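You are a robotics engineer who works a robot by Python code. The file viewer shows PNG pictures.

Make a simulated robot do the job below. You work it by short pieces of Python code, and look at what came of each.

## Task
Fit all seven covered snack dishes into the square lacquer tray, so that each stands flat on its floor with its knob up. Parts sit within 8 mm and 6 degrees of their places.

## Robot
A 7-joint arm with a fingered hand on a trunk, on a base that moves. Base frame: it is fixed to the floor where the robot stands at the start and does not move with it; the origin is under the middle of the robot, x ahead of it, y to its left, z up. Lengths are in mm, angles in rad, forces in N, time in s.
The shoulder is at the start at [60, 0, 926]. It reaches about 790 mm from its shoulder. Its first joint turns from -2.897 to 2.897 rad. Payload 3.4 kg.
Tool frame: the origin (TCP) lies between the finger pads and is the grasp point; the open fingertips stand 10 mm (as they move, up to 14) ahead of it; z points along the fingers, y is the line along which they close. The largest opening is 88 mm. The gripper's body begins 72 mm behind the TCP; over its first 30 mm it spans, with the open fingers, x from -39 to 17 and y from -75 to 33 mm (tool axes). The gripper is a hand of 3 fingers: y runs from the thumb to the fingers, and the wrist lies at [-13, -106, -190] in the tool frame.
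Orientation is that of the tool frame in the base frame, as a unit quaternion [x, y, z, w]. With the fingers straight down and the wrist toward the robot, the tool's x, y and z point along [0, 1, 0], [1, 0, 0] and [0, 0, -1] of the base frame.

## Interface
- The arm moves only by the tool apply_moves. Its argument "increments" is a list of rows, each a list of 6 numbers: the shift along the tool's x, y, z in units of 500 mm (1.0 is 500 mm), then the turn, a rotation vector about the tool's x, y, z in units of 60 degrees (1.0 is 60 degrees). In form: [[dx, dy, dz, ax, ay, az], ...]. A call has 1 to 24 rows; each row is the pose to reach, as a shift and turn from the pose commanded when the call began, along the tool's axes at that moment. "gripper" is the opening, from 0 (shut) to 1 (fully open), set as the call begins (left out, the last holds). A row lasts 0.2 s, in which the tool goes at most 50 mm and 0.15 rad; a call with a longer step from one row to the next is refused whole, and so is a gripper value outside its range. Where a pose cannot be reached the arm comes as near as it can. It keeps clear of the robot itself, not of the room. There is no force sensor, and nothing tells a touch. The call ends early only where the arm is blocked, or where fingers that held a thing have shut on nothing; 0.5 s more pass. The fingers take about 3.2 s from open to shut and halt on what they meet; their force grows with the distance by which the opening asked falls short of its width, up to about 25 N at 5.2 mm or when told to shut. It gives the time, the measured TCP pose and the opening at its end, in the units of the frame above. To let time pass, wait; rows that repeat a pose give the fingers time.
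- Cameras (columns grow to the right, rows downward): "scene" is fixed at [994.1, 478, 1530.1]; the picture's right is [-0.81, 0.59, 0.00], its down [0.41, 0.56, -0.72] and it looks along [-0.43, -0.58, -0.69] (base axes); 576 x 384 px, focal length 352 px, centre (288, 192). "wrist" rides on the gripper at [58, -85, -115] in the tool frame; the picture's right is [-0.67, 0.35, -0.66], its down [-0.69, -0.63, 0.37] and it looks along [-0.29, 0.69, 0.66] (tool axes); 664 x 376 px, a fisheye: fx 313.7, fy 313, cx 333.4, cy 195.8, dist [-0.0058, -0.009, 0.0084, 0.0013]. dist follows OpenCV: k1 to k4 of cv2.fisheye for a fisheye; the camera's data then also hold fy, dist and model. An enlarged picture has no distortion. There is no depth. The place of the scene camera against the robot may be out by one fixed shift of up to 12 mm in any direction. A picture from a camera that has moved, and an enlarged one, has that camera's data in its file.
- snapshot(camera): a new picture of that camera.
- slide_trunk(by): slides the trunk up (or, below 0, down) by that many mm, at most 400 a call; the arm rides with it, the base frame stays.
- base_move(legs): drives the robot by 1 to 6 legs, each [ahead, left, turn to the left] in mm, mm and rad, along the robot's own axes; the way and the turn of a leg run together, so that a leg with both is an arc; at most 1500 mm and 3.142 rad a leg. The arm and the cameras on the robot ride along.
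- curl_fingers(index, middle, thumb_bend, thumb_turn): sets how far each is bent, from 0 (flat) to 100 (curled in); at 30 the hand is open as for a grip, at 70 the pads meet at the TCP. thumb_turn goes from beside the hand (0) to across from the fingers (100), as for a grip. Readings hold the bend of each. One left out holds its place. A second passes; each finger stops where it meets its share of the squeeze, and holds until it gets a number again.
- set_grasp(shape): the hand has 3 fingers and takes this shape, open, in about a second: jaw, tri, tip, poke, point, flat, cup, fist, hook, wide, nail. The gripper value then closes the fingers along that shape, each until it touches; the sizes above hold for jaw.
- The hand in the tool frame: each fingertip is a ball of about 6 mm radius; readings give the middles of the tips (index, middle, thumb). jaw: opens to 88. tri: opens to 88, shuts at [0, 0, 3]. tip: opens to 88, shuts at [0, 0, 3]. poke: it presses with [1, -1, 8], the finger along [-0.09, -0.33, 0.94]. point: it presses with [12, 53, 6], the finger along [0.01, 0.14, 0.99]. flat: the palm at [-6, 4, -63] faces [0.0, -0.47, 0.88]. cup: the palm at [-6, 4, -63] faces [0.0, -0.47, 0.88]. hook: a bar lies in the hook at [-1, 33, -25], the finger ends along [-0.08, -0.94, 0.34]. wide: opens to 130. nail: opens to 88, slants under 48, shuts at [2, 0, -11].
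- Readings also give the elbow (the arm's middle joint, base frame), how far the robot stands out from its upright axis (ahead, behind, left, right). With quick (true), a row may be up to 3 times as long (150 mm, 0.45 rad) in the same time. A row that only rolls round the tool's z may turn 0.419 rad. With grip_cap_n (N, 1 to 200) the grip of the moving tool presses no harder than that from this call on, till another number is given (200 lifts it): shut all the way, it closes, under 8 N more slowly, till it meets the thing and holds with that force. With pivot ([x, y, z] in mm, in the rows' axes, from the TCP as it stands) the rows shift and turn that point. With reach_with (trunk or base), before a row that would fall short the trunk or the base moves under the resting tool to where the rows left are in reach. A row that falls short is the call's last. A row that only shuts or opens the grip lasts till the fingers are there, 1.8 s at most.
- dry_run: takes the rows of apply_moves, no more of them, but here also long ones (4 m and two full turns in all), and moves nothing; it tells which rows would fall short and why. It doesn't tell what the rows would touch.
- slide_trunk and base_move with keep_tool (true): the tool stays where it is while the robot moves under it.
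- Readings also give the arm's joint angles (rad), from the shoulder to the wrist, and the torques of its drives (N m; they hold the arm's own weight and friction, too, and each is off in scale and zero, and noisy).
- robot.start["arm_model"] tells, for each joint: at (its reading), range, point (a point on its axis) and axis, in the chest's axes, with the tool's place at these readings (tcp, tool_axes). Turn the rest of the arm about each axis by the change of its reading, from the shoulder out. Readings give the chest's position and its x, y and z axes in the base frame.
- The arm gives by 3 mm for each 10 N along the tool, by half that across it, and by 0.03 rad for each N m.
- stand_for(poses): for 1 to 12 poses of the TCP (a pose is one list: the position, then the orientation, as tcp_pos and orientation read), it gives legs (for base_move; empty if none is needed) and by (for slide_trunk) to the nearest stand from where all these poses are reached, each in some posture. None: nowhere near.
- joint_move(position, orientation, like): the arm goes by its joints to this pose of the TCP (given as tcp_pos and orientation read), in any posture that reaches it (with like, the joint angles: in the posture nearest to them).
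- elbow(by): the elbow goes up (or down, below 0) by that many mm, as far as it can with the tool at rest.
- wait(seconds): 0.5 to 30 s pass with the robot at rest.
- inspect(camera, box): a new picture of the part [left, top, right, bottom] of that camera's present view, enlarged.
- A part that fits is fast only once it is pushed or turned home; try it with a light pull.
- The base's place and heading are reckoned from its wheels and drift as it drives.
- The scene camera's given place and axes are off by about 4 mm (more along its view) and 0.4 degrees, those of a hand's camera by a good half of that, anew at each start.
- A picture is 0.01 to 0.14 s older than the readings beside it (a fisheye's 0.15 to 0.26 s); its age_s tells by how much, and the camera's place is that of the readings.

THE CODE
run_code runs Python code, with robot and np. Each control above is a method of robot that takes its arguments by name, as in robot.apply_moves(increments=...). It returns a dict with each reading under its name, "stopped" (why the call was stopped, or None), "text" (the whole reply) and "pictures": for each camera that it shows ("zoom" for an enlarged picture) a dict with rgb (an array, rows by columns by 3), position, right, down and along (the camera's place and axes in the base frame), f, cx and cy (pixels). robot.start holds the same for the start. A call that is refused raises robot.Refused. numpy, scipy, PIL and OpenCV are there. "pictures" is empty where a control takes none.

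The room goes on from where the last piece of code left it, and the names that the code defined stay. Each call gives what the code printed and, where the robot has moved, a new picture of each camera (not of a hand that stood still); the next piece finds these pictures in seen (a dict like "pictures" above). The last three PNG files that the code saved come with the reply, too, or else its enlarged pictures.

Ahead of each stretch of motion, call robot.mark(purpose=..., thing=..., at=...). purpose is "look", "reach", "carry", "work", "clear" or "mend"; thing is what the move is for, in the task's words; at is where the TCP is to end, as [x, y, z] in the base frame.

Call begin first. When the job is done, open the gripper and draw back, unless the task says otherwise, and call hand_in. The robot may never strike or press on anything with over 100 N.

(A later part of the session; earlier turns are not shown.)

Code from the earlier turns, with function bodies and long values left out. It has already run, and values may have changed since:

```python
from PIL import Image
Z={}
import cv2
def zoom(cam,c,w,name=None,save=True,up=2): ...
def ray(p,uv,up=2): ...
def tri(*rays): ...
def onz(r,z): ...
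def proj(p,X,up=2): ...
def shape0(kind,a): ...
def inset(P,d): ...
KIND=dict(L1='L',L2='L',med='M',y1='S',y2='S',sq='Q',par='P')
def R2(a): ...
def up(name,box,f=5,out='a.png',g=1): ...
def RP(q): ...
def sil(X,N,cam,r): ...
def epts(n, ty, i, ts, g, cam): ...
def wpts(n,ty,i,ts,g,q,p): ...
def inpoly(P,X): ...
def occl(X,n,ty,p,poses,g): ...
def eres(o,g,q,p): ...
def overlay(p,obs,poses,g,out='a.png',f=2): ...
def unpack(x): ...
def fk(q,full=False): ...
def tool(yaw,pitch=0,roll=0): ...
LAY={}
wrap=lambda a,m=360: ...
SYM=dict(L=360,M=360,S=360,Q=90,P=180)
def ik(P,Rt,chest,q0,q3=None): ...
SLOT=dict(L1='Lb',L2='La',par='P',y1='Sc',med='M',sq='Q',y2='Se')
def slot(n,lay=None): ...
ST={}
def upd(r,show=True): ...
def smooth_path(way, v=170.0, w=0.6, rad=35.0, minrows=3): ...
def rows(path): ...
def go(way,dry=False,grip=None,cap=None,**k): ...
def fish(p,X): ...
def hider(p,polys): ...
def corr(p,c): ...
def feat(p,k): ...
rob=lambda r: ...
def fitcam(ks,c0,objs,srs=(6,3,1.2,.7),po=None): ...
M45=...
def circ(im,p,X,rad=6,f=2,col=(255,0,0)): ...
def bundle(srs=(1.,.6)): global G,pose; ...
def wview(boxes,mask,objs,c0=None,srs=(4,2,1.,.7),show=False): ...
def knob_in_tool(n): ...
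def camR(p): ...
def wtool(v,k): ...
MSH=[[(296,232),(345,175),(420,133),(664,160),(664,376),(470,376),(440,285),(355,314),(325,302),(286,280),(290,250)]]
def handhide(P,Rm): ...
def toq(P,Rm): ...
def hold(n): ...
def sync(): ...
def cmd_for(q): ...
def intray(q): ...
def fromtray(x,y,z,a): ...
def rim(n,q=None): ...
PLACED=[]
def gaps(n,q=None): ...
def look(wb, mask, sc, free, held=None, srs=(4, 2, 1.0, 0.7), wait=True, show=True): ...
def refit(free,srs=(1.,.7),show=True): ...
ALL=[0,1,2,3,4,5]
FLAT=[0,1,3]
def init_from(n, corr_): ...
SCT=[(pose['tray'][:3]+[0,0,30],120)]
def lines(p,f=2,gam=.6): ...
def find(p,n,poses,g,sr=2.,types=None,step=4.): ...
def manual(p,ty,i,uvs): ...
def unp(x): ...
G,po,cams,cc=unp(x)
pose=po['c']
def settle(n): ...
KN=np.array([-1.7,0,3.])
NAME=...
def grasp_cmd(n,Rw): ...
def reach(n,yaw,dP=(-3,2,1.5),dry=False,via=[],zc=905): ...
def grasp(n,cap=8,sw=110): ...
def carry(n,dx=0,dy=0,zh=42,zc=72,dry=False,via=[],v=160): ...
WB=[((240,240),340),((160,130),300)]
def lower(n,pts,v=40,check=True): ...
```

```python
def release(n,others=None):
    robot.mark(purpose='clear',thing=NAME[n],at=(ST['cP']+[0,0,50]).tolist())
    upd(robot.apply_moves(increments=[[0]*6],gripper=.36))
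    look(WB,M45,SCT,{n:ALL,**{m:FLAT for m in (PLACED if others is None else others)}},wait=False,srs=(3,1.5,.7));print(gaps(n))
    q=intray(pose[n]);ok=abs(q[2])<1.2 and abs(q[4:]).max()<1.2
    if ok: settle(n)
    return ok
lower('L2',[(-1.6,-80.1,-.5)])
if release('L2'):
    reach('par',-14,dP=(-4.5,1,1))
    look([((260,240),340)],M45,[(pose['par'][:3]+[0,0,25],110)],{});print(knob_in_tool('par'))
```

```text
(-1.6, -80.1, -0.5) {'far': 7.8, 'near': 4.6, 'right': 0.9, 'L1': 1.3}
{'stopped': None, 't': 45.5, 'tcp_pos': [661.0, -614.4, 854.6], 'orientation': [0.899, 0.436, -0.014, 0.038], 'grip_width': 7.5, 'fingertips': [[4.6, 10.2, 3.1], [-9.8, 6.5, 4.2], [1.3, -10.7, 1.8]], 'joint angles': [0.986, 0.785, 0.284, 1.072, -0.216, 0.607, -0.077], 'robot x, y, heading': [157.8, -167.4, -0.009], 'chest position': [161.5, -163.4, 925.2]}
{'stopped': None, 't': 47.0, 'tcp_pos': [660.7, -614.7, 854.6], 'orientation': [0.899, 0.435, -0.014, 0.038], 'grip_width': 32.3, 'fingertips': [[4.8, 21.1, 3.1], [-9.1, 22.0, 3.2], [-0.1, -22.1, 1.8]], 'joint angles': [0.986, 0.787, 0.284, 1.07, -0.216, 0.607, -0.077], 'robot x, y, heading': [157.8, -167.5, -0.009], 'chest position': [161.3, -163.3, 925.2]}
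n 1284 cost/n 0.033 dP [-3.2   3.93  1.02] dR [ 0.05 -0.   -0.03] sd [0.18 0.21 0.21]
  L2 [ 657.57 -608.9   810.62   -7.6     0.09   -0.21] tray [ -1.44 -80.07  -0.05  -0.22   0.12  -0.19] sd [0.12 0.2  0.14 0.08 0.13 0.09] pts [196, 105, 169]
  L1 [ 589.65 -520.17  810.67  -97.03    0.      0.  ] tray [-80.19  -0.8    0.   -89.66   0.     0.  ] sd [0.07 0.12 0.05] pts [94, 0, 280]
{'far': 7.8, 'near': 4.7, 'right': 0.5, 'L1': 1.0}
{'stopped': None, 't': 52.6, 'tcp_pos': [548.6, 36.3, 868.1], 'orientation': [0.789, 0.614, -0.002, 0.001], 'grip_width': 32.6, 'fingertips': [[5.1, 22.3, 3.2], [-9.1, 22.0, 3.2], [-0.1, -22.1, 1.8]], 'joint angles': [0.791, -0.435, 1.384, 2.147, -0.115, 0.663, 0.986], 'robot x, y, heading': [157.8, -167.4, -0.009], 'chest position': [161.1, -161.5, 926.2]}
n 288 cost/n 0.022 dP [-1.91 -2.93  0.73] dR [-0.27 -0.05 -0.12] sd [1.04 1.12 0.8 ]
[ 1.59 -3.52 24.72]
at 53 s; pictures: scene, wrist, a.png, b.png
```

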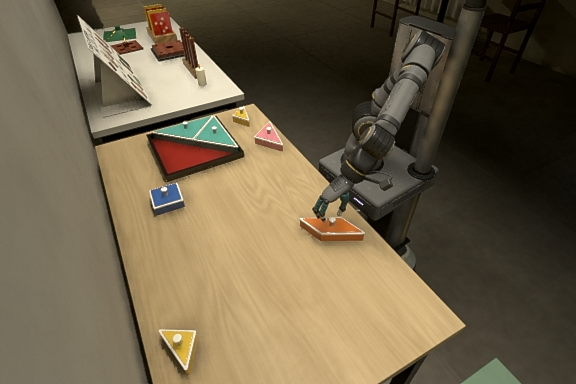

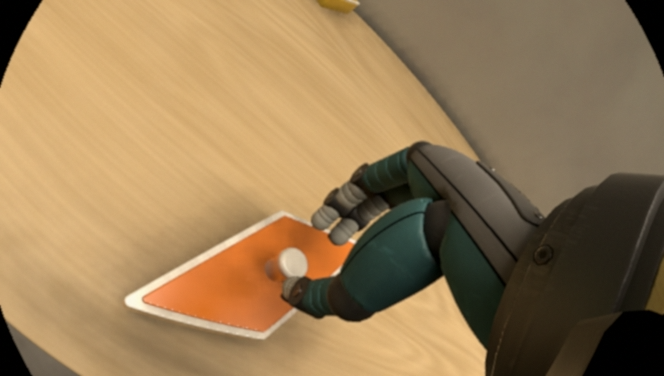

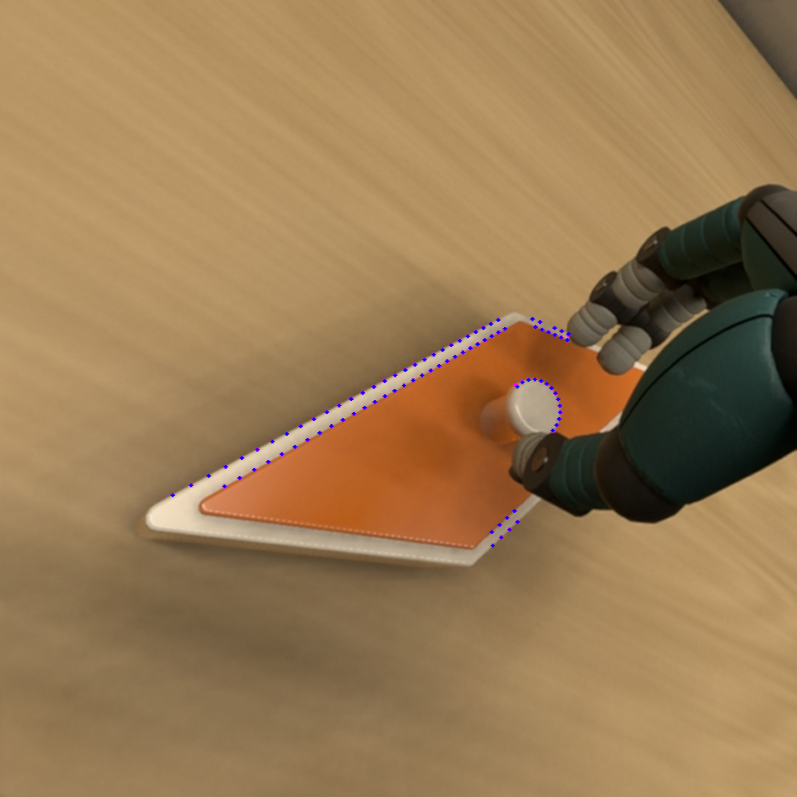

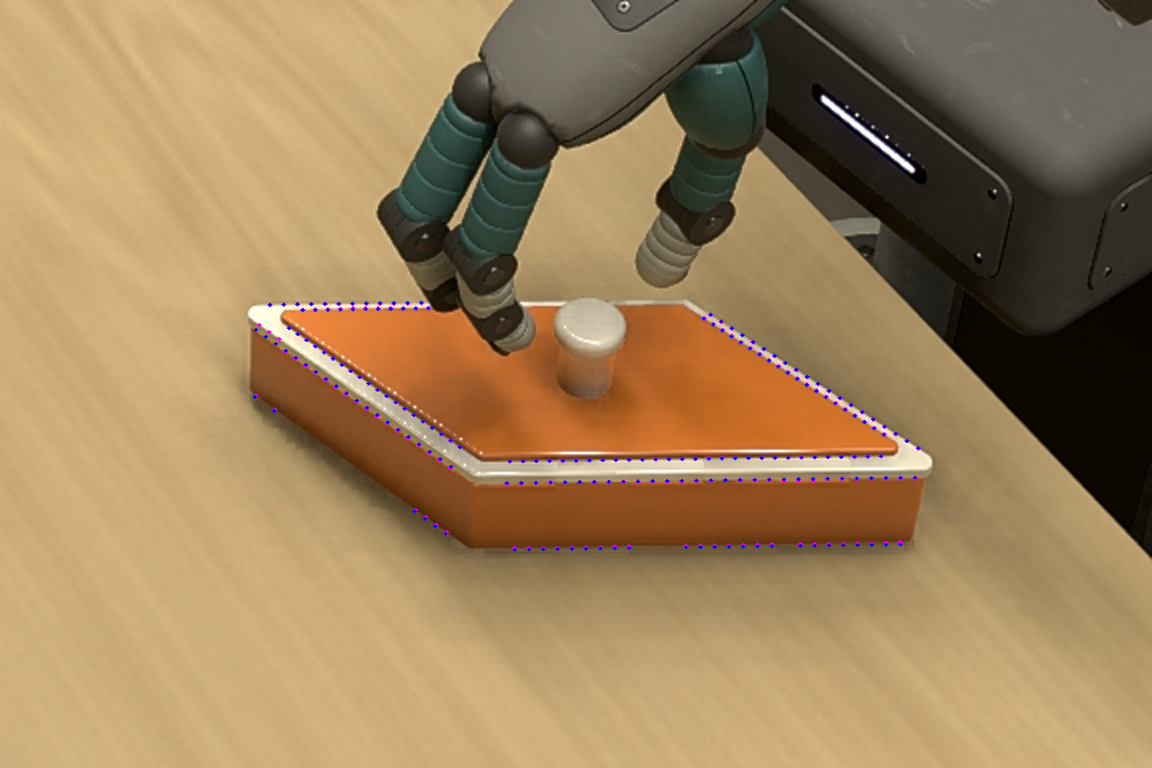

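```python
grasp('par',8)
if 4<ST['r']['grip_width']<14 and abs(knob_in_tool('par')-KN).max()<3.5:
    ST['dP']=np.array([-2.5,4,.7]);ST['dR']=np.eye(3)
    carry('par',2,0,zc=58)
    WB=[((240,240),340),((300,100),300)]
    look(WB,MSH,SCT,{'par':ALL,'L1':FLAT,'L2':FLAT},held='par',srs=(10,5,2.5,1.2,.7));print(ST['r']['fingertips'],gaps('par'))
```

```text
{'stopped': None, 't': 54.2, 'tcp_pos': [543.2, 41.7, 847.6], 'orientation': [0.789, 0.614, -0.002, 0.001], 'grip_width': 32.6, 'fingertips': [[5.1, 22.3, 3.2], [-9.1, 22.0, 3.2], [-0.1, -22.1, 1.8]], 'joint angles': [0.852, -0.435, 1.484, 2.18, -0.145, 0.609, 1.058], 'robot x, y, heading': [157.8, -167.4, -0.009], 'chest position': [161.1, -161.4, 926.6]}
{'stopped': None, 't': 56.0, 'tcp_pos': [543.5, 41.3, 847.1], 'orientation': [0.789, 0.614, -0.002, 0.001], 'grip_width': 9.8, 'fingertips': [[4.7, 8.7, 2.8], [-9.9, 9.1, 3.7], [0.3, -12.0, 1.8]], 'joint angles': [0.853, -0.435, 1.484, 2.182, -0.147, 0.607, 1.058], 'robot x, y, heading': [157.8, -167.4, -0.009], 'chest position': [161.2, -161.4, 926.6]}
n 305 cost/n 0.017 dP [-2.75 -3.05  1.11] dR [-0.42  0.05 -0.21] sd [1.51 1.44 1.69]
  par [540.53  37.88 803.18 -35.76   0.15  -0.15] tray [-200.58  546.32   -7.49  -28.38    0.17   -0.13] sd [1.16 1.1  1.59 0.39 0.42 0.4 ] pts [111, 182]
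[-1.46 -0.13  3.29]
{'stopped': None, 't': 61.3, 'tcp_pos': [656.6, -440.8, 896.9], 'orientation': [0.614, 0.789, -0.003, 0.001], 'grip_width': 10.0, 'fingertips': [[4.7, 8.7, 2.8], [-8.4, 8.9, 2.8], [-0.7, -10.9, 2.0]], 'joint angles': [0.578, 0.499, -0.243, 1.36, 0.77, 1.054, -1.339], 'robot x, y, heading': [157.8, -167.4, -0.009], 'chest position': [161.3, -162.4, 925.2]}
n 1208 cost/n 0.037 dP [-3.54  2.66 -1.52] dR [ 0.49 -0.18 -0.06] sd [0.35 0.4  0.41]
  par [ 649.45 -437.05  852.12   -8.99    3.38    3.53] tray [-31.56  89.31  41.46  -1.61   2.89   3.93] sd [0.25 0.27 0.13 0.11 0.34 0.17] pts [99, 42, 144]
  L1 [ 589.68 -520.15  810.67  -97.15    0.      0.  ] tray [-80.17  -0.77   0.   -89.77   0.     0.  ] sd [0.1  0.18 0.07] pts [93, 0, 85]
  L2 [ 657.11 -608.88  810.67   -7.53    0.      0.  ] tray [ -1.9  -80.12   0.    -0.15   0.     0.  ] sd [0.17 0.18 0.15] pts [38, 0, 120]
[[4.7, 8.7, 2.8], [-8.4, 8.9, 2.8], [-0.7, -10.9, 2.0]] {'near': 5.0, 'left': -0.8, 'L1': 2.5}
at 62 s; pictures: scene, wrist, a.png, b.png
```

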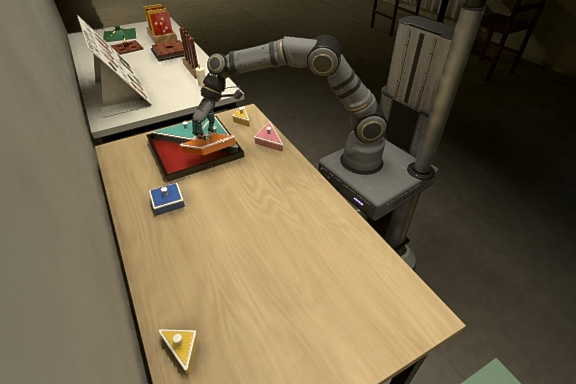

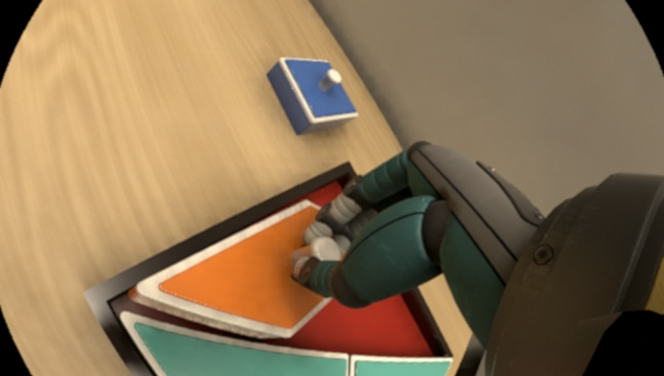

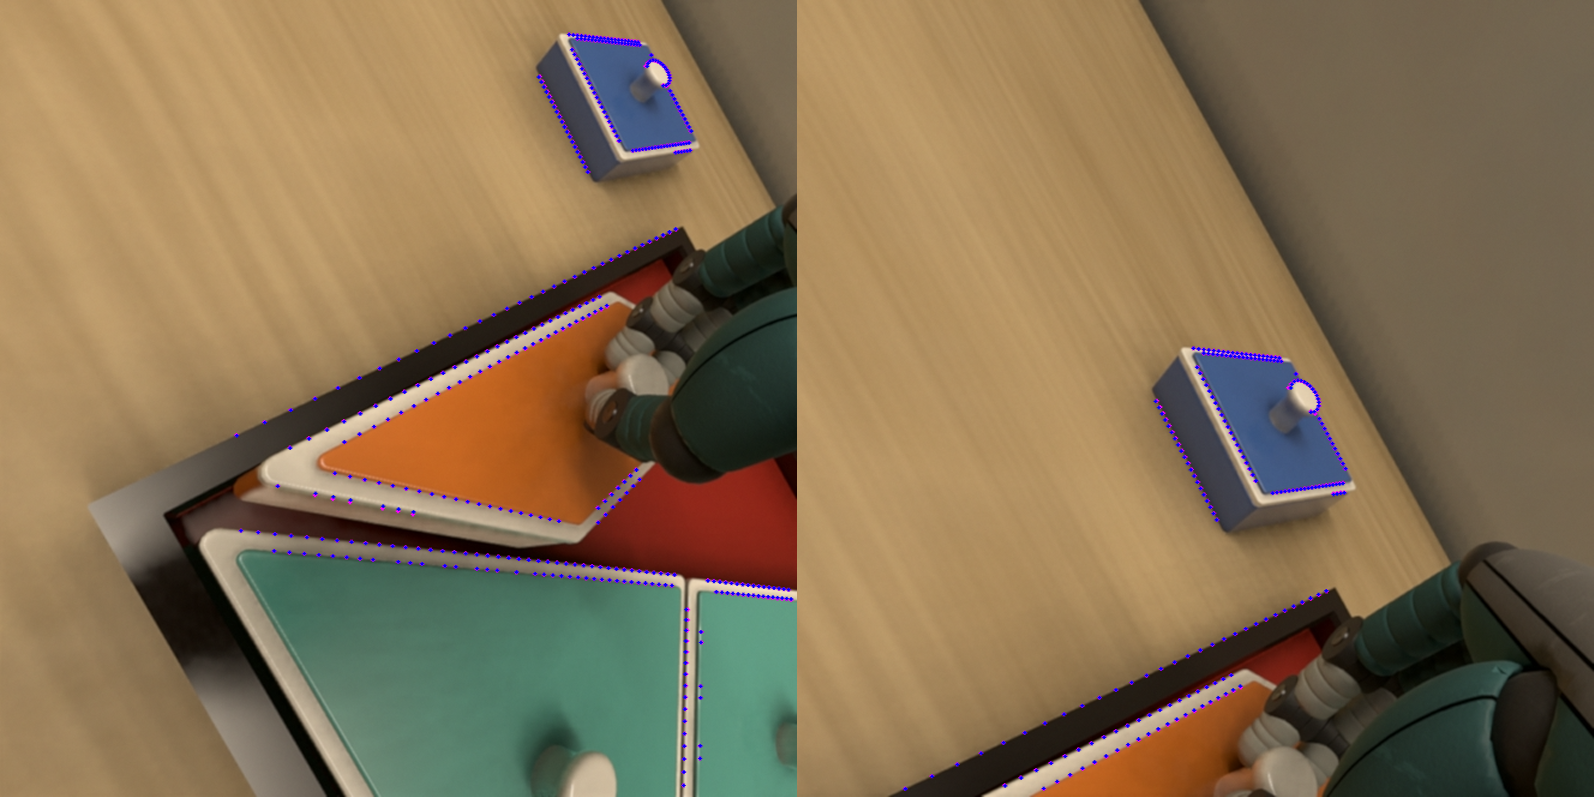

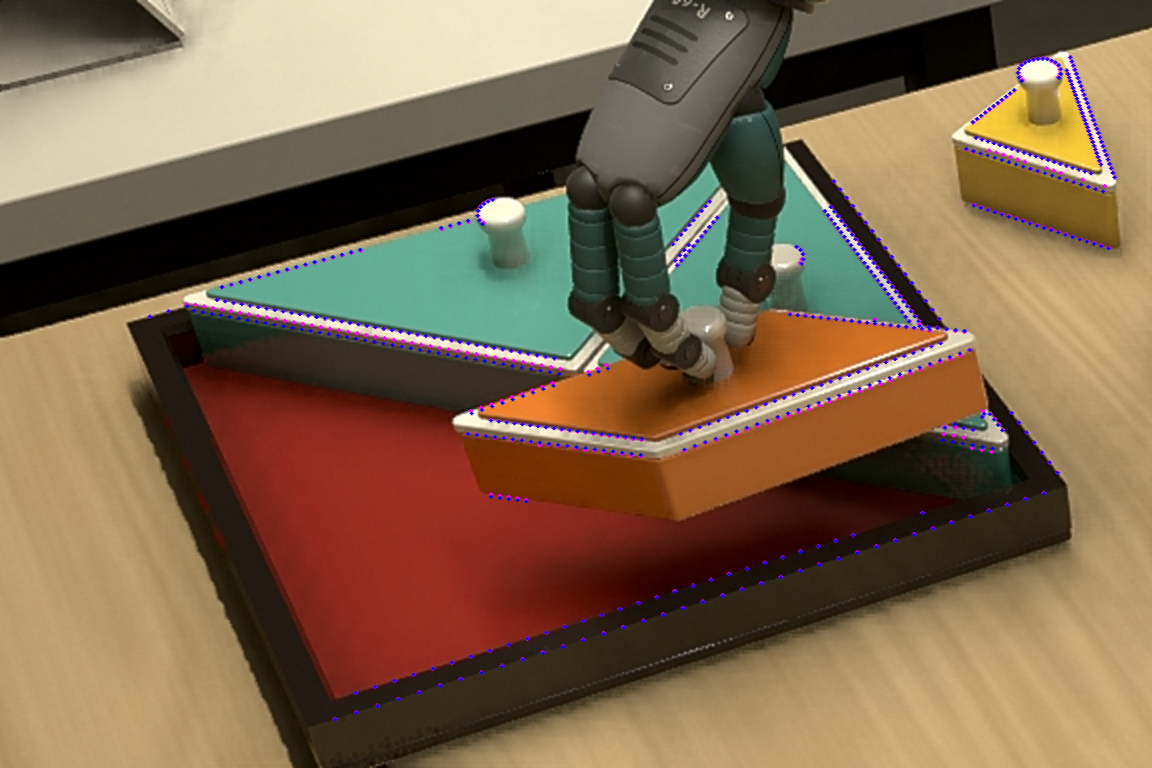

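```python
lower('par',[(-26,87.,35),(-27,87.3,16),(-30.5,89.,3)])
WB=[((240,260),340),((330,150),280)]
look(WB,MSH,SCT,{'par':ALL,'L1':FLAT,'L2':FLAT},held='par');print(ST['r']['fingertips'],gaps('par'))
```

```text
(-26, 87.0, 35) {'near': 9.8, 'left': 3.8, 'L1': 4.7}
(-27, 87.3, 16) {'near': 8.8, 'left': 3.5, 'L1': 4.2}
(-30.5, 89.0, 3) {'near': 5.3, 'left': 1.8, 'L1': 3.0}
{'stopped': None, 't': 63.6, 'tcp_pos': [654.1, -439.6, 858.2], 'orientation': [0.603, 0.797, -0.008, 0.046], 'grip_width': 9.3, 'fingertips': [[4.7, 8.7, 2.8], [-8.4, 8.9, 2.8], [-0.7, -10.9, 2.0]], 'joint angles': [0.606, 0.468, -0.192, 1.543, 0.866, 0.878, -1.552], 'robot x, y, heading': [157.8, -167.4, -0.009], 'chest position': [161.3, -162.4, 925.2]}
n 1153 cost/n 0.048 dP [-4.12  3.27  0.42] dR [-0.03 -0.11 -0.22] sd [0.19 0.23 0.37]
  par [ 649.42 -437.59  814.69   -7.44   -1.03    1.03] tray [-31.52  88.77   4.03  -0.07  -1.15   0.89] sd [0.21 0.2  0.13 0.12 0.29 0.19] pts [111, 49, 161]
  L1 [ 589.58 -520.57  810.67  -97.2     0.      0.  ] tray [-80.21  -1.21   0.   -89.83   0.     0.  ] sd [0.11 0.13 0.06] pts [127, 0, 94]
  L2 [ 656.04 -607.76  810.67   -7.59    0.      0.  ] tray [ -3.1  -79.13   0.    -0.21   0.     0.  ] sd [0.23 0.25 0.16] pts [31, 0, 123]
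[[4.7, 8.7, 2.8], [-8.4, 8.9, 2.8], [-0.7, -10.9, 2.0]] {'near': 4.3, 'left': 1.9, 'L1': 2.3}
at 64 s; pictures: scene, wrist, a.png, b.png
```

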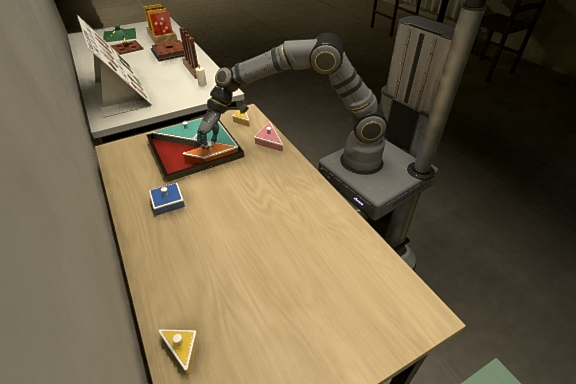

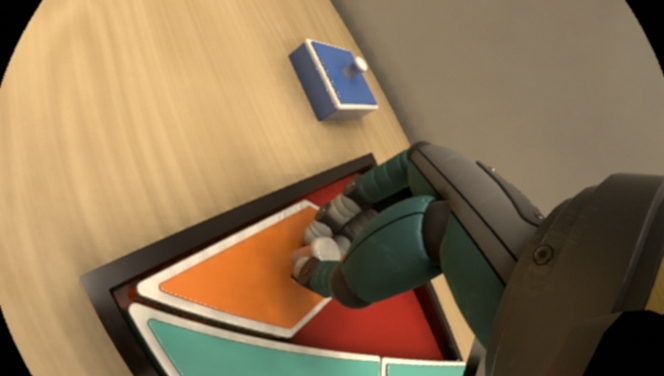

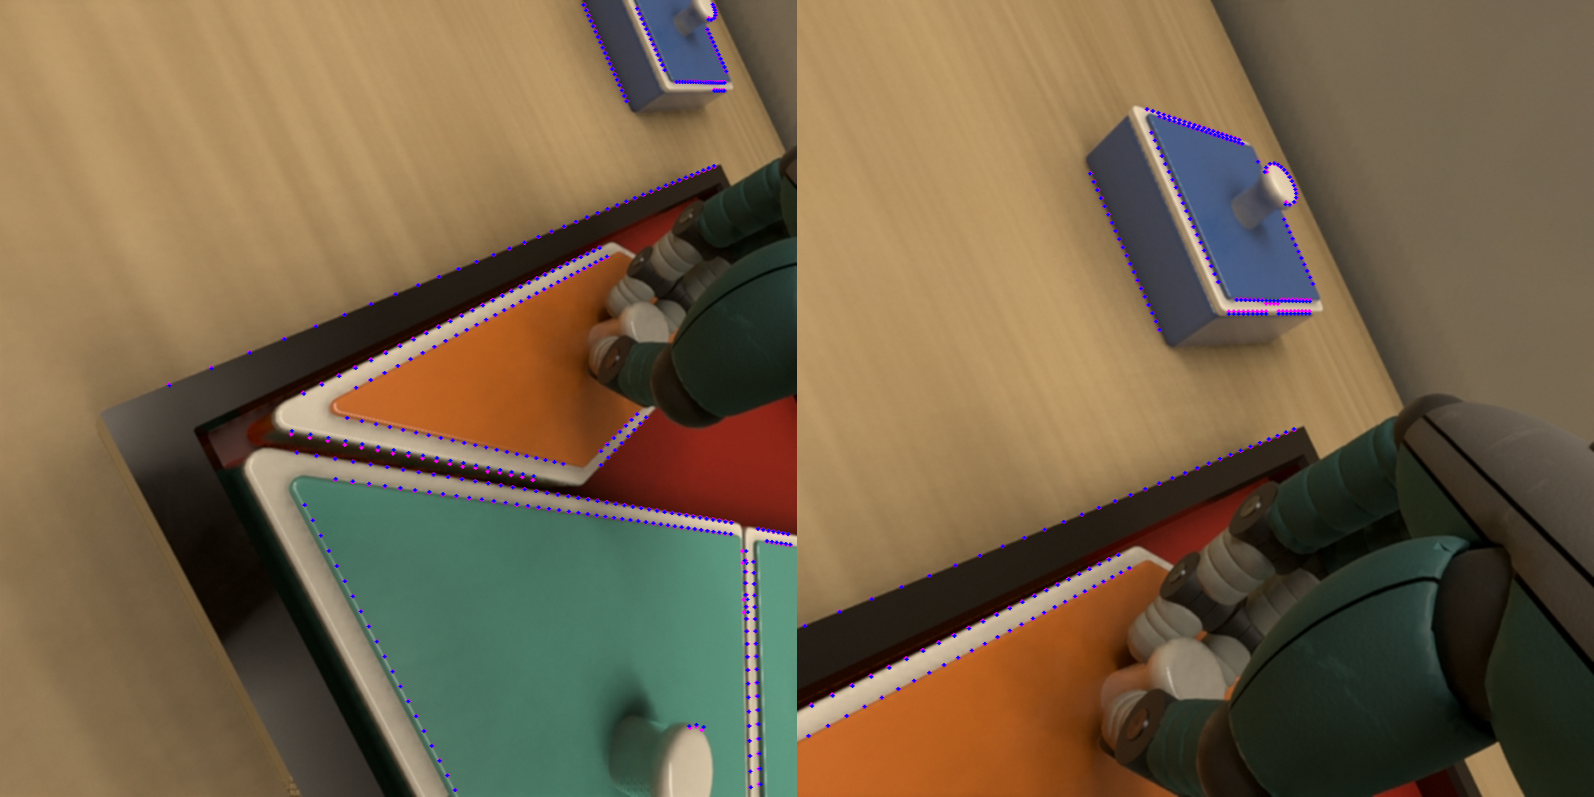

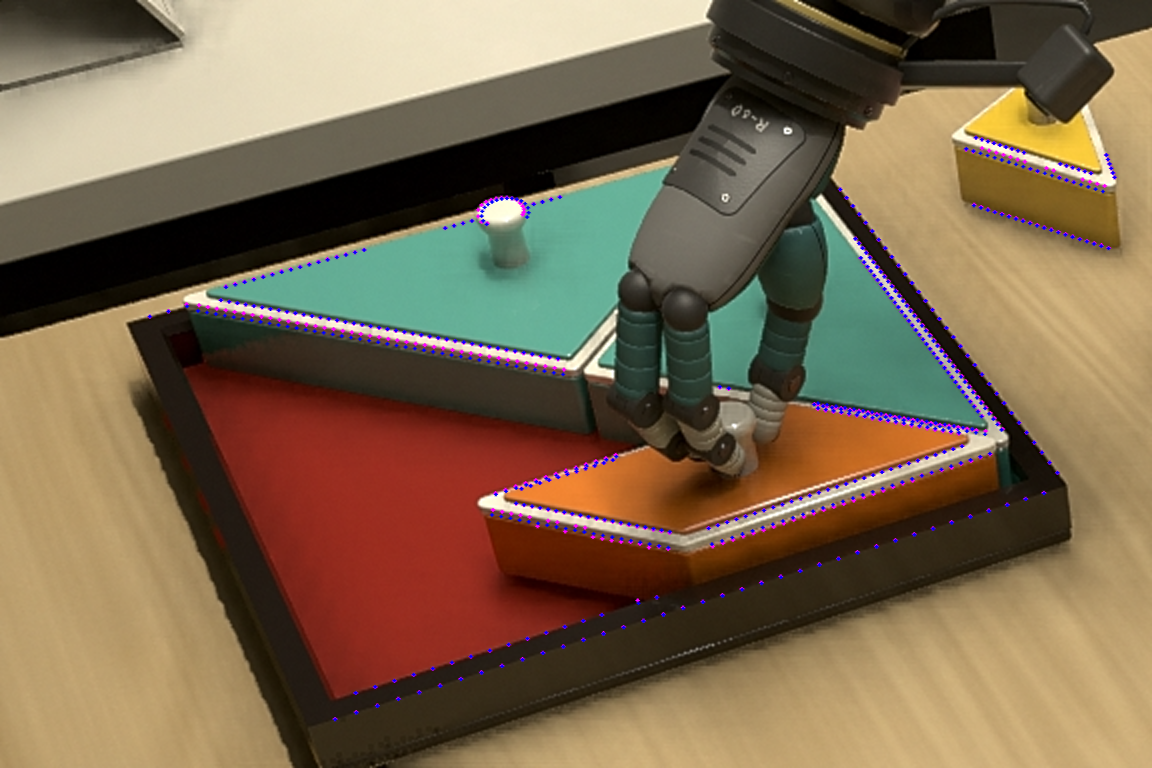

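```python
pose['L2'][FLAT]=[657.5,-608.9,-7.58];pose['L1'][FLAT]=[589.65,-520.2,-97.06]
refit({'par':ALL},srs=(1.2,.7),show=False)
lower('par',[(-32.6,89.9,-.5)])
ok=release('par',[])
if ok:
    def reach(n,yaw,dP=(-3,2,1.5),dry=False,via=[],zc=905,pitch=4):
        ST['dP']=np.array(dP,float);ST['dR']=np.eye(3);P,Rm=grasp_cmd(n,tool(yaw,pitch))
        way=[(np.r_[ST['cP'][:2],zc],ST['cR'])]+via+[(np.r_[P[:2],zc],Rm),(P+[0,0,22],Rm)]
        if not dry: robot.mark(purpose='reach',thing=NAME[n],at=P.tolist())
        go(way,dry=dry,v=200,rad=25)
    print(ST['Rw'],tool(14,4))
    reach('y1',-11,dP=(-2,4,1),dry=True)
```

```text
n 1135 cost/n 0.05 dP [-3.72  3.19  0.02] dR [ 0.03 -0.15 -0.18] sd [0.2  0.26 0.34]
  par [ 649.82 -437.45  814.73   -7.35   -0.86    0.83] tray [-31.15  88.96   4.06   0.03  -0.96   0.72] sd [0.19 0.18 0.11 0.11 0.28 0.16] pts [111, 49, 161]
(-32.6, 89.9, -0.5) {'near': 3.2, 'left': 0.9, 'L1': 2.2}
{'stopped': None, 't': 64.9, 'tcp_pos': [652.3, -437.0, 855.1], 'orientation': [0.603, 0.796, 0.003, 0.045], 'grip_width': 9.2, 'fingertips': [[4.7, 8.7, 2.8], [-8.4, 8.9, 2.8], [1.1, -11.3, 2.1]], 'joint angles': [0.621, 0.469, -0.182, 1.56, 0.894, 0.878, -1.58], 'robot x, y, heading': [157.8, -167.5, -0.009], 'chest position': [161.3, -162.4, 925.2]}
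{'stopped': None, 't': 66.3, 'tcp_pos': [652.0, -436.9, 854.9], 'orientation': [0.603, 0.796, 0.003, 0.045], 'grip_width': 31.4, 'fingertips': [[4.2, 21.0, 2.6], [-8.7, 21.5, 4.1], [-0.1, -22.2, 1.6]], 'joint angles': [0.621, 0.469, -0.182, 1.56, 0.894, 0.878, -1.58], 'robot x, y, heading': [157.8, -167.4, -0.009], 'chest position': [161.2, -162.3, 925.2]}
n 1091 cost/n 0.058 dP [-3.97  3.86  0.29] dR [-0.   -0.07 -0.15] sd [0.2  0.26 0.38]
  par [ 646.59 -436.31  811.66   -7.62   -1.68    1.95] tray [-34.5   89.68   1.    -0.24  -1.91   1.72] sd [0.2  0.21 0.12 0.11 0.37 0.18] pts [98, 53, 154]
{'near': 1.4, 'left': 0.8, 'L1': 0.7}
at 66 s; pictures: scene, wrist, a.png, b.png
```

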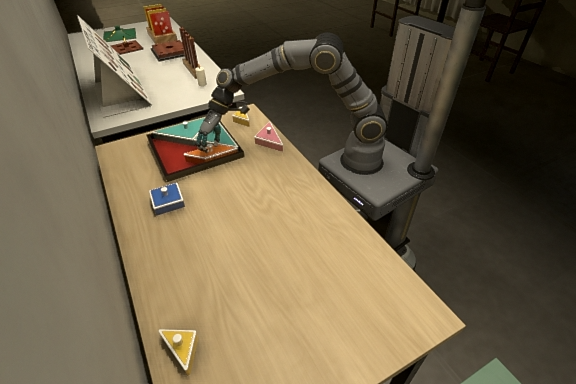

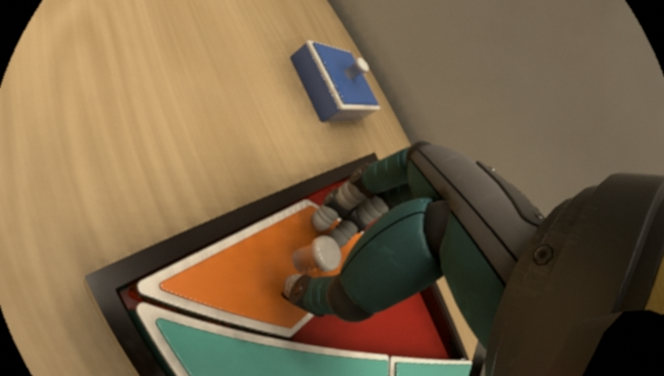

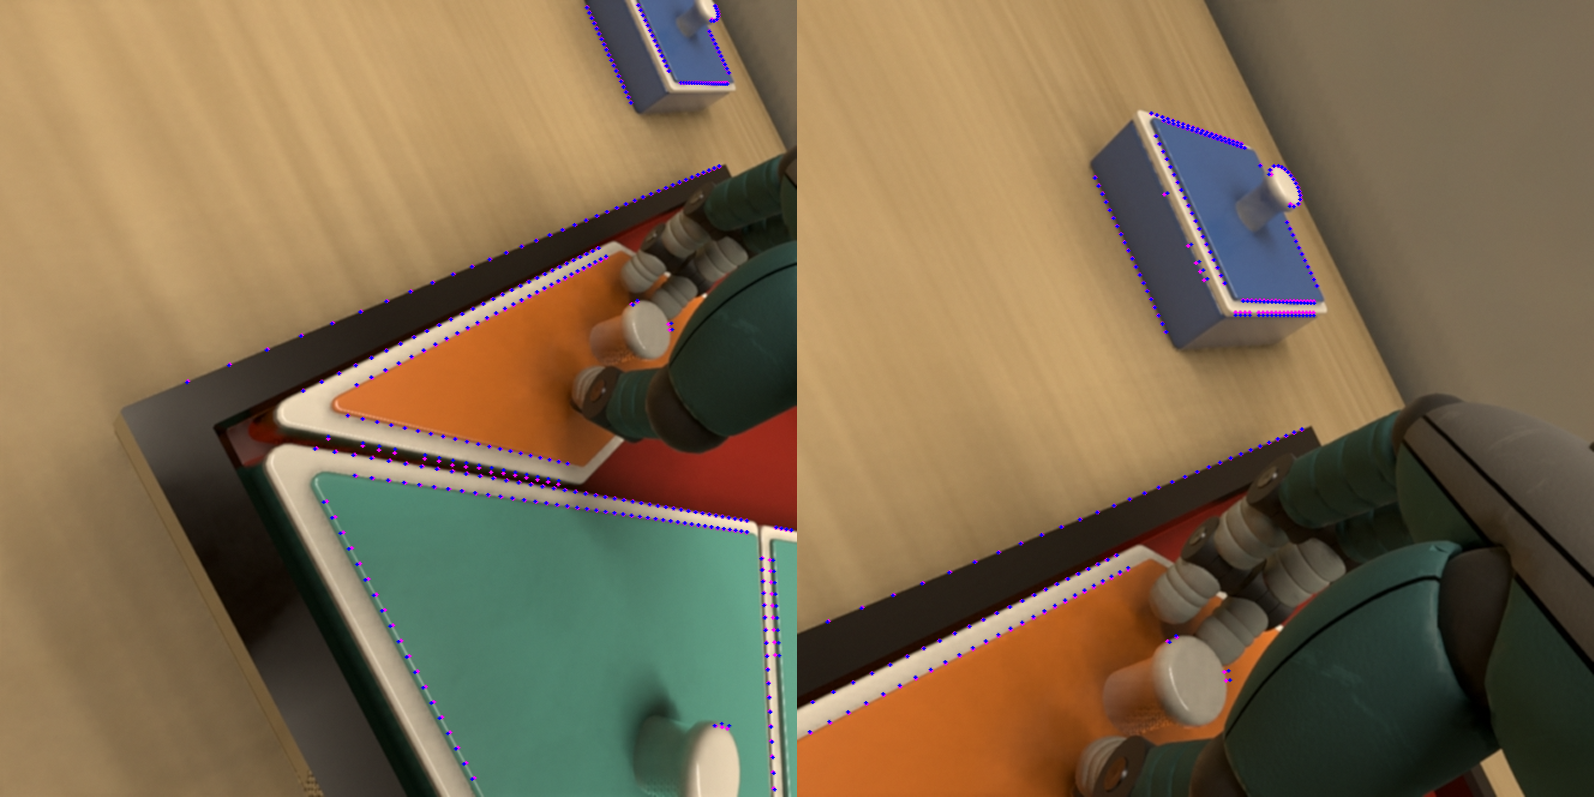

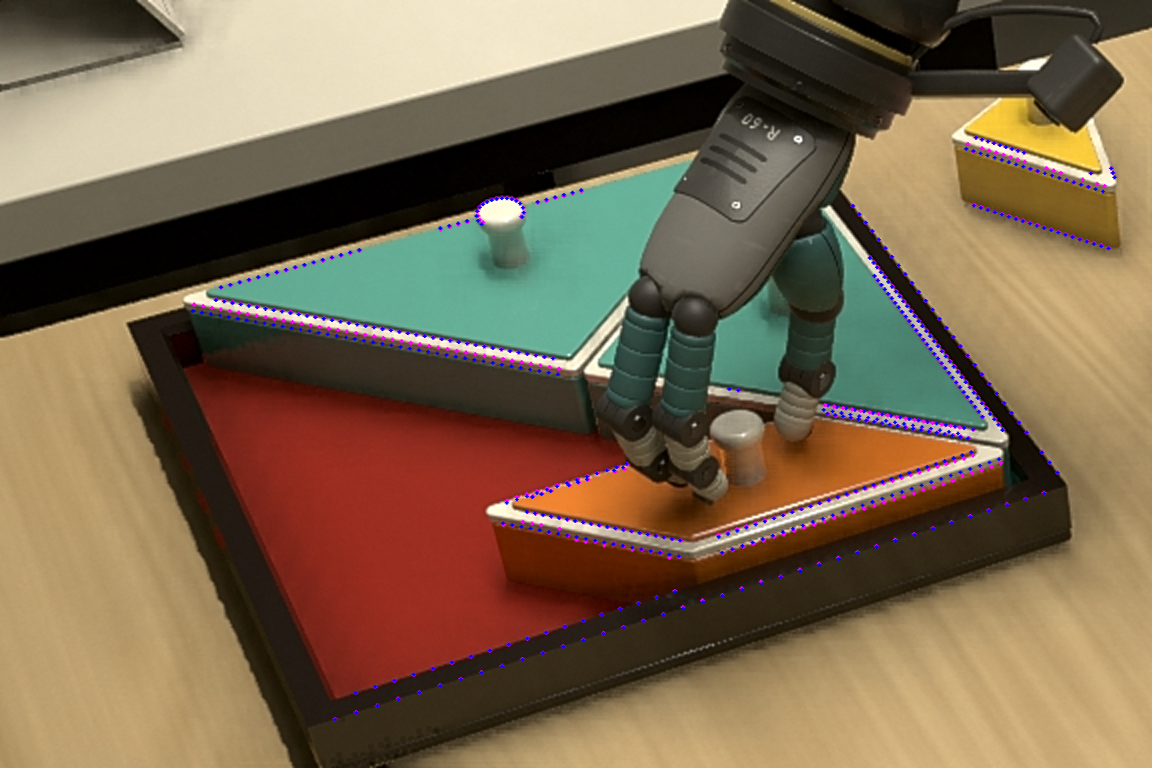

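```python
def stats(n):
    for k in ST['ob']:
        print(k,[(o['ty'],o['i'],len(o['ts']),round(float(np.median(eres(o,G,pose[n],ST['cm'][k]))/o['sc']),2)) for o in ST['ob'][k] if o['n']==n])
stats('par');settle('par');pose['par'][:2]+=[1,.8]
look([((215,280),220),((330,150),280)],M45,[(pose['par'][:3]+[0,0,25],72)],{'par':FLAT},wait=False,srs=(1.5,.7));stats('par');stats('L1');stats('tray');print(gaps('par'))
Image.fromarray(cv2.resize(Z[ST['kk'][0]]['rgb'],None,fx=2,fy=2,interpolation=cv2.INTER_CUBIC)).save('c.png')
```

```text
w24_0 [('A', 2, 29, -0.09), ('B', 2, 29, 0.34), ('C', 3, 20, 0.02), ('D', 3, 16, -0.79), ('K', 0, 4, 0.54)]
w24_1 [('A', 2, 23, -0.06), ('B', 2, 26, 0.29), ('K', 0, 4, 0.56)]
sw24_0 [('A', 0, 13, -0.35), ('B', 0, 8, 0.18), ('C', 1, 20, -0.03), ('D', 1, 20, -0.15), ('C', 2, 29, -0.33), ('D', 2, 29, -1.2), ('A', 3, 16, -1.95), ('B', 3, 19, -0.06)]
n 751 cost/n 0.042 dP [-3.79  3.69  0.32] dR [ 0.14  0.03 -0.12] sd [0.22 0.39 0.87]
  par [ 648.82 -435.95  810.67   -7.62    0.      0.  ] tray [-32.33  90.32   0.    -0.24   0.     0.  ] sd [0.13 0.09 0.07] pts [98, 49, 161]
w25_0 [('A', 2, 29, -0.25), ('B', 2, 29, 0.05), ('C', 3, 20, -0.01), ('D', 3, 20, -0.69)]
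w25_1 [('A', 2, 23, -0.26), ('B', 2, 26, 0.06)]
sw25_0 [('A', 0, 13, -0.23), ('B', 0, 11, 0.03), ('C', 1, 20, -0.1), ('D', 1, 20, -0.18), ('C', 2, 29, 0.13), ('D', 2, 29, -0.51), ('A', 3, 20, -0.05), ('B', 3, 19, 0.02)]
w25_0 [('C', 0, 10, 0.74), ('A', 2, 25, -0.2), ('B', 2, 23, 0.07)]
w25_1 []
sw25_0 [('A', 0, 33, -0.12), ('B', 0, 31, -0.02), ('C', 2, 19, -0.18)]
w25_0 [('O', 2, 24, 0.04)]
w25_1 [('O', 2, 30, 0.1)]
sw25_0 [('I', 2, 14, 0.05), ('N', 2, 33, 0.26), ('O', 3, 23, -0.11)]
{'near': 3.6, 'left': 0.1, 'L1': 2.6}
at 66 s; pictures: a.png, b.png, c.png
```

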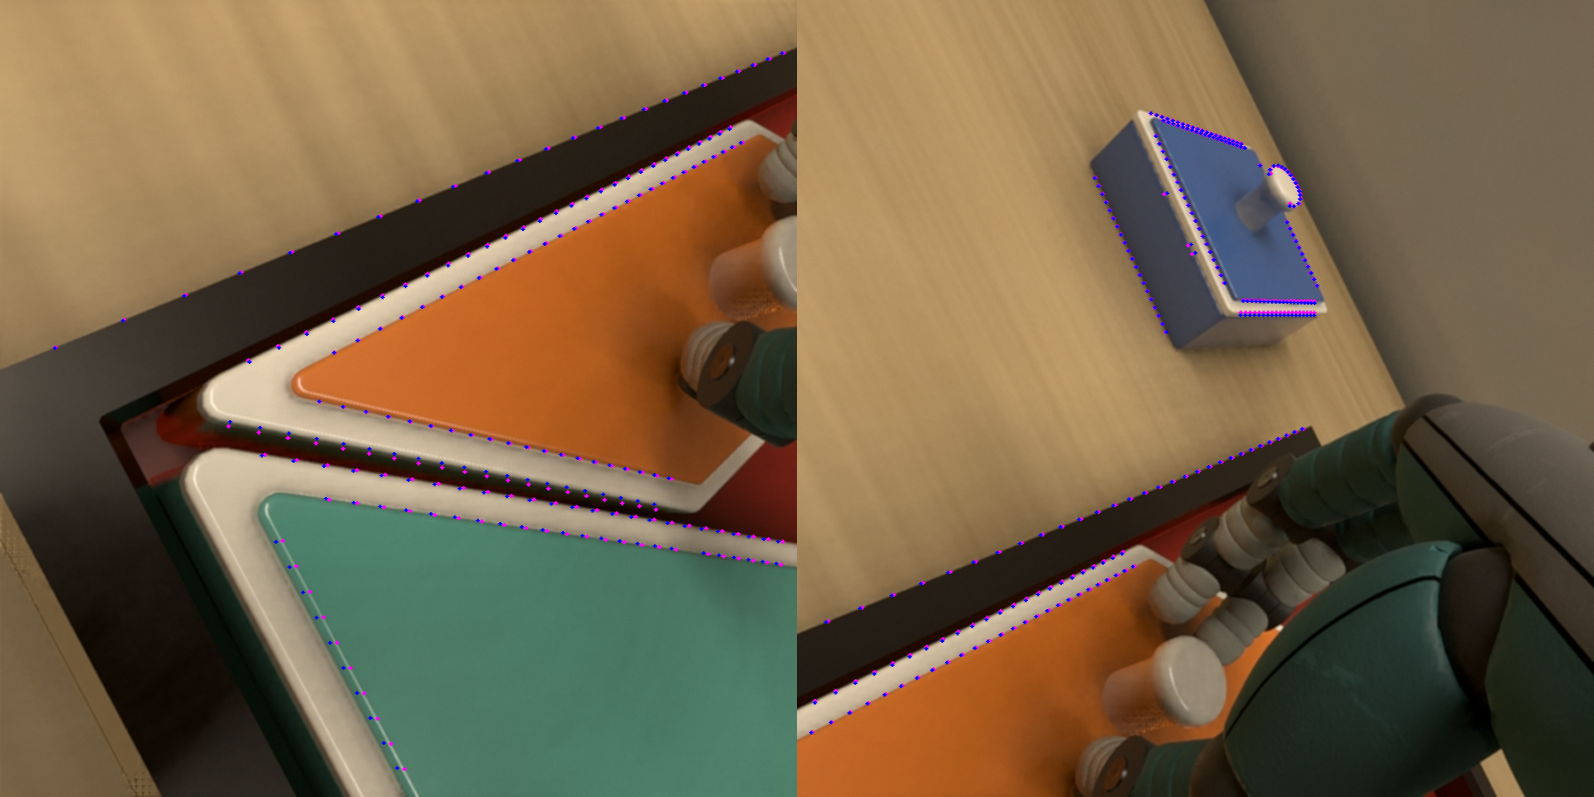

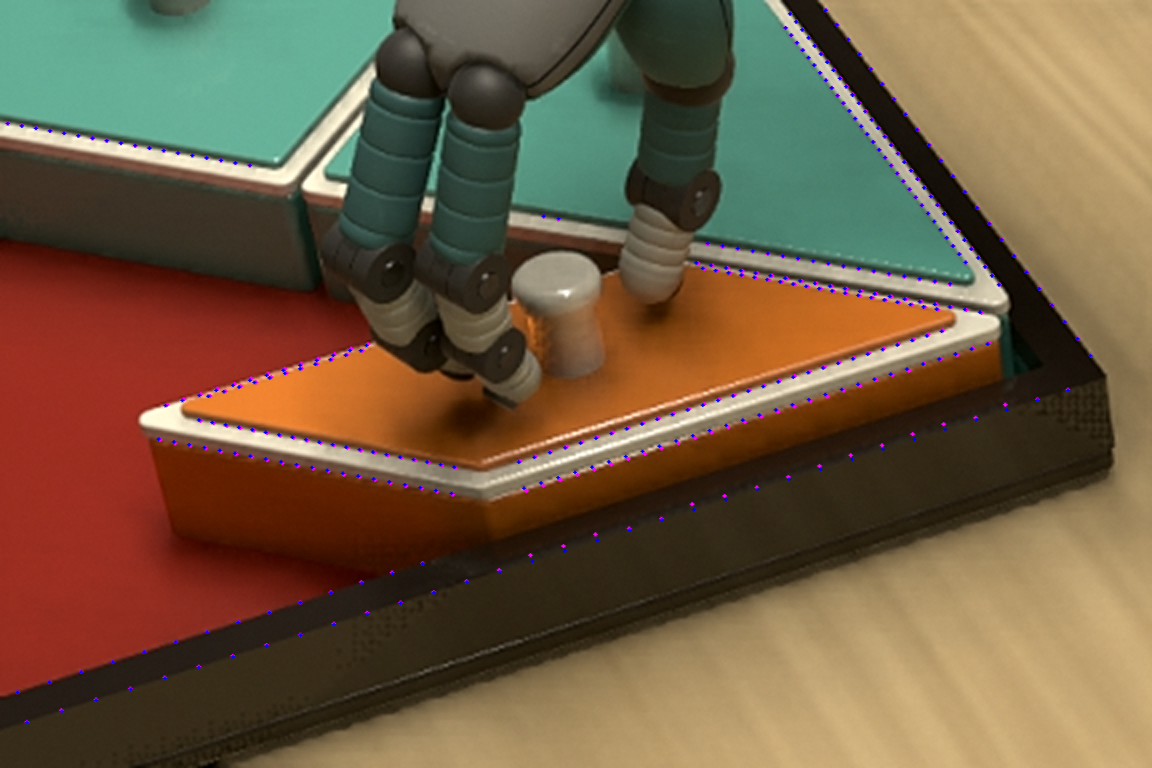

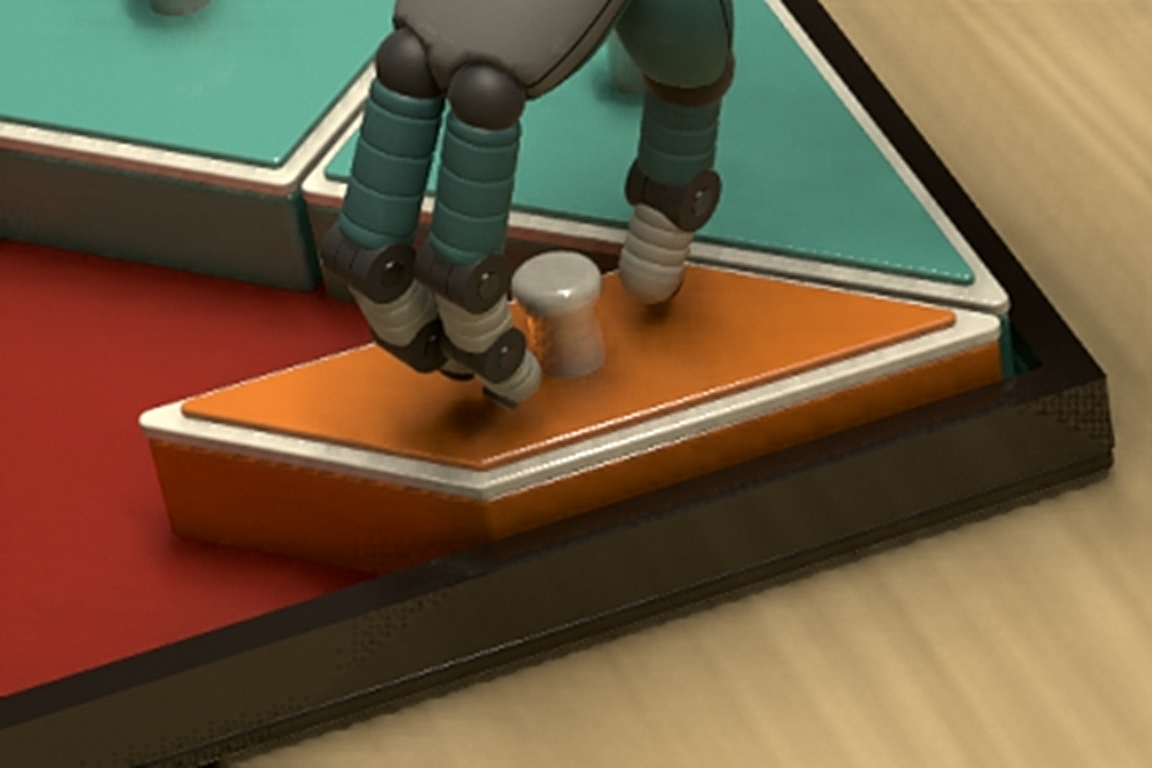

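```python
_occl=occl
def occl(X,n,ty,p,poses,g):
    o=_occl(X,n,ty,p,poses,g)
    if ty in 'AD' and n!='tray':
        d=X-p['position'];d/=np.linalg.norm(d,axis=1)[:,None]
        for m in PLACED:
            if m==n: continue
            q=poses[m];s=(q[2]+g['H']-1-X[:,2])/d[:,2];y=((X+d*s[:,None]-q[:3])@RP(q))[:,:2];P=shape0(KIND[m],g['a'])
            o|=inpoly(inset(P,-5),y)&~inpoly(inset(P,8),y)
    return o
def reach(n,yaw,dP=(-3,2,1.5),dry=False,via=[],zc=905):
    ST['dP']=np.array(dP,float);ST['dR']=np.eye(3);P,Rm=grasp_cmd(n,tool(yaw,3.5,-2))
    way=[(np.r_[ST['cP'][:2],zc],ST['cR'])]+via+[(np.r_[P[:2],zc],Rm),(P+[0,0,22],Rm)]
    if not dry: robot.mark(purpose='reach',thing=NAME[n],at=P.tolist())
    go(way,dry=dry,v=200,rad=25)
def release(n):
    robot.mark(purpose='clear',thing=NAME[n],at=(ST['cP']+[0,0,50]).tolist())
    Pp,Rp=ST['cP']+ST['dP'],ST['dR']@ST['cR'];pose[n]=toq(Pp+Rp@ST['hP'],Rp@ST['hR']);settle(n)
    upd(robot.apply_moves(increments=[[0]*6],gripper=.36))
    look(WB,M45,SCT,{n:FLAT},wait=False,srs=(2,1.2,.7));print(gaps(n));stats(n)
KN=np.array([-1.7,0,3.4])
reach('y1',-11,dP=(-2,4,1),dry=True);reach('y1',-11,dP=(-2,4,1))
look([((260,240),340),((300,120),300)],M45,[(pose['y1'][:3]+[0,0,25],96)],{});print(knob_in_tool('y1'))
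```

```text
12 every row is in reach
fingertips at the last pose, as now bent (base frame): [[466.0, -592.0, 868.0], [464.0, -606.0, 867.0], [423.0, -589.0, 866.0]]
{'stopped': None, 't': 69.1, 'tcp_pos': [441.8, -593.0, 869.4], 'orientation': [0.772, 0.635, 0.005, 0.035], 'grip_width': 31.5, 'fingertips': [[4.2, 21.0, 2.6], [-8.7, 21.5, 4.1], [-0.1, -22.2, 1.6]], 'joint angles': [0.998, 0.414, -0.396, 1.621, 0.965, 1.012, -1.651], 'robot x, y, heading': [157.8, -167.4, -0.009], 'chest position': [160.9, -162.5, 925.2]}
n 1763 cost/n 0.042 dP [-1.76  3.81  0.68] dR [-0.12  0.2  -0.25] sd [0.07 0.22 0.18]
[-0.73 -1.52 25.01]
at 70 s; pictures: scene, wrist, a.png, b.png
```

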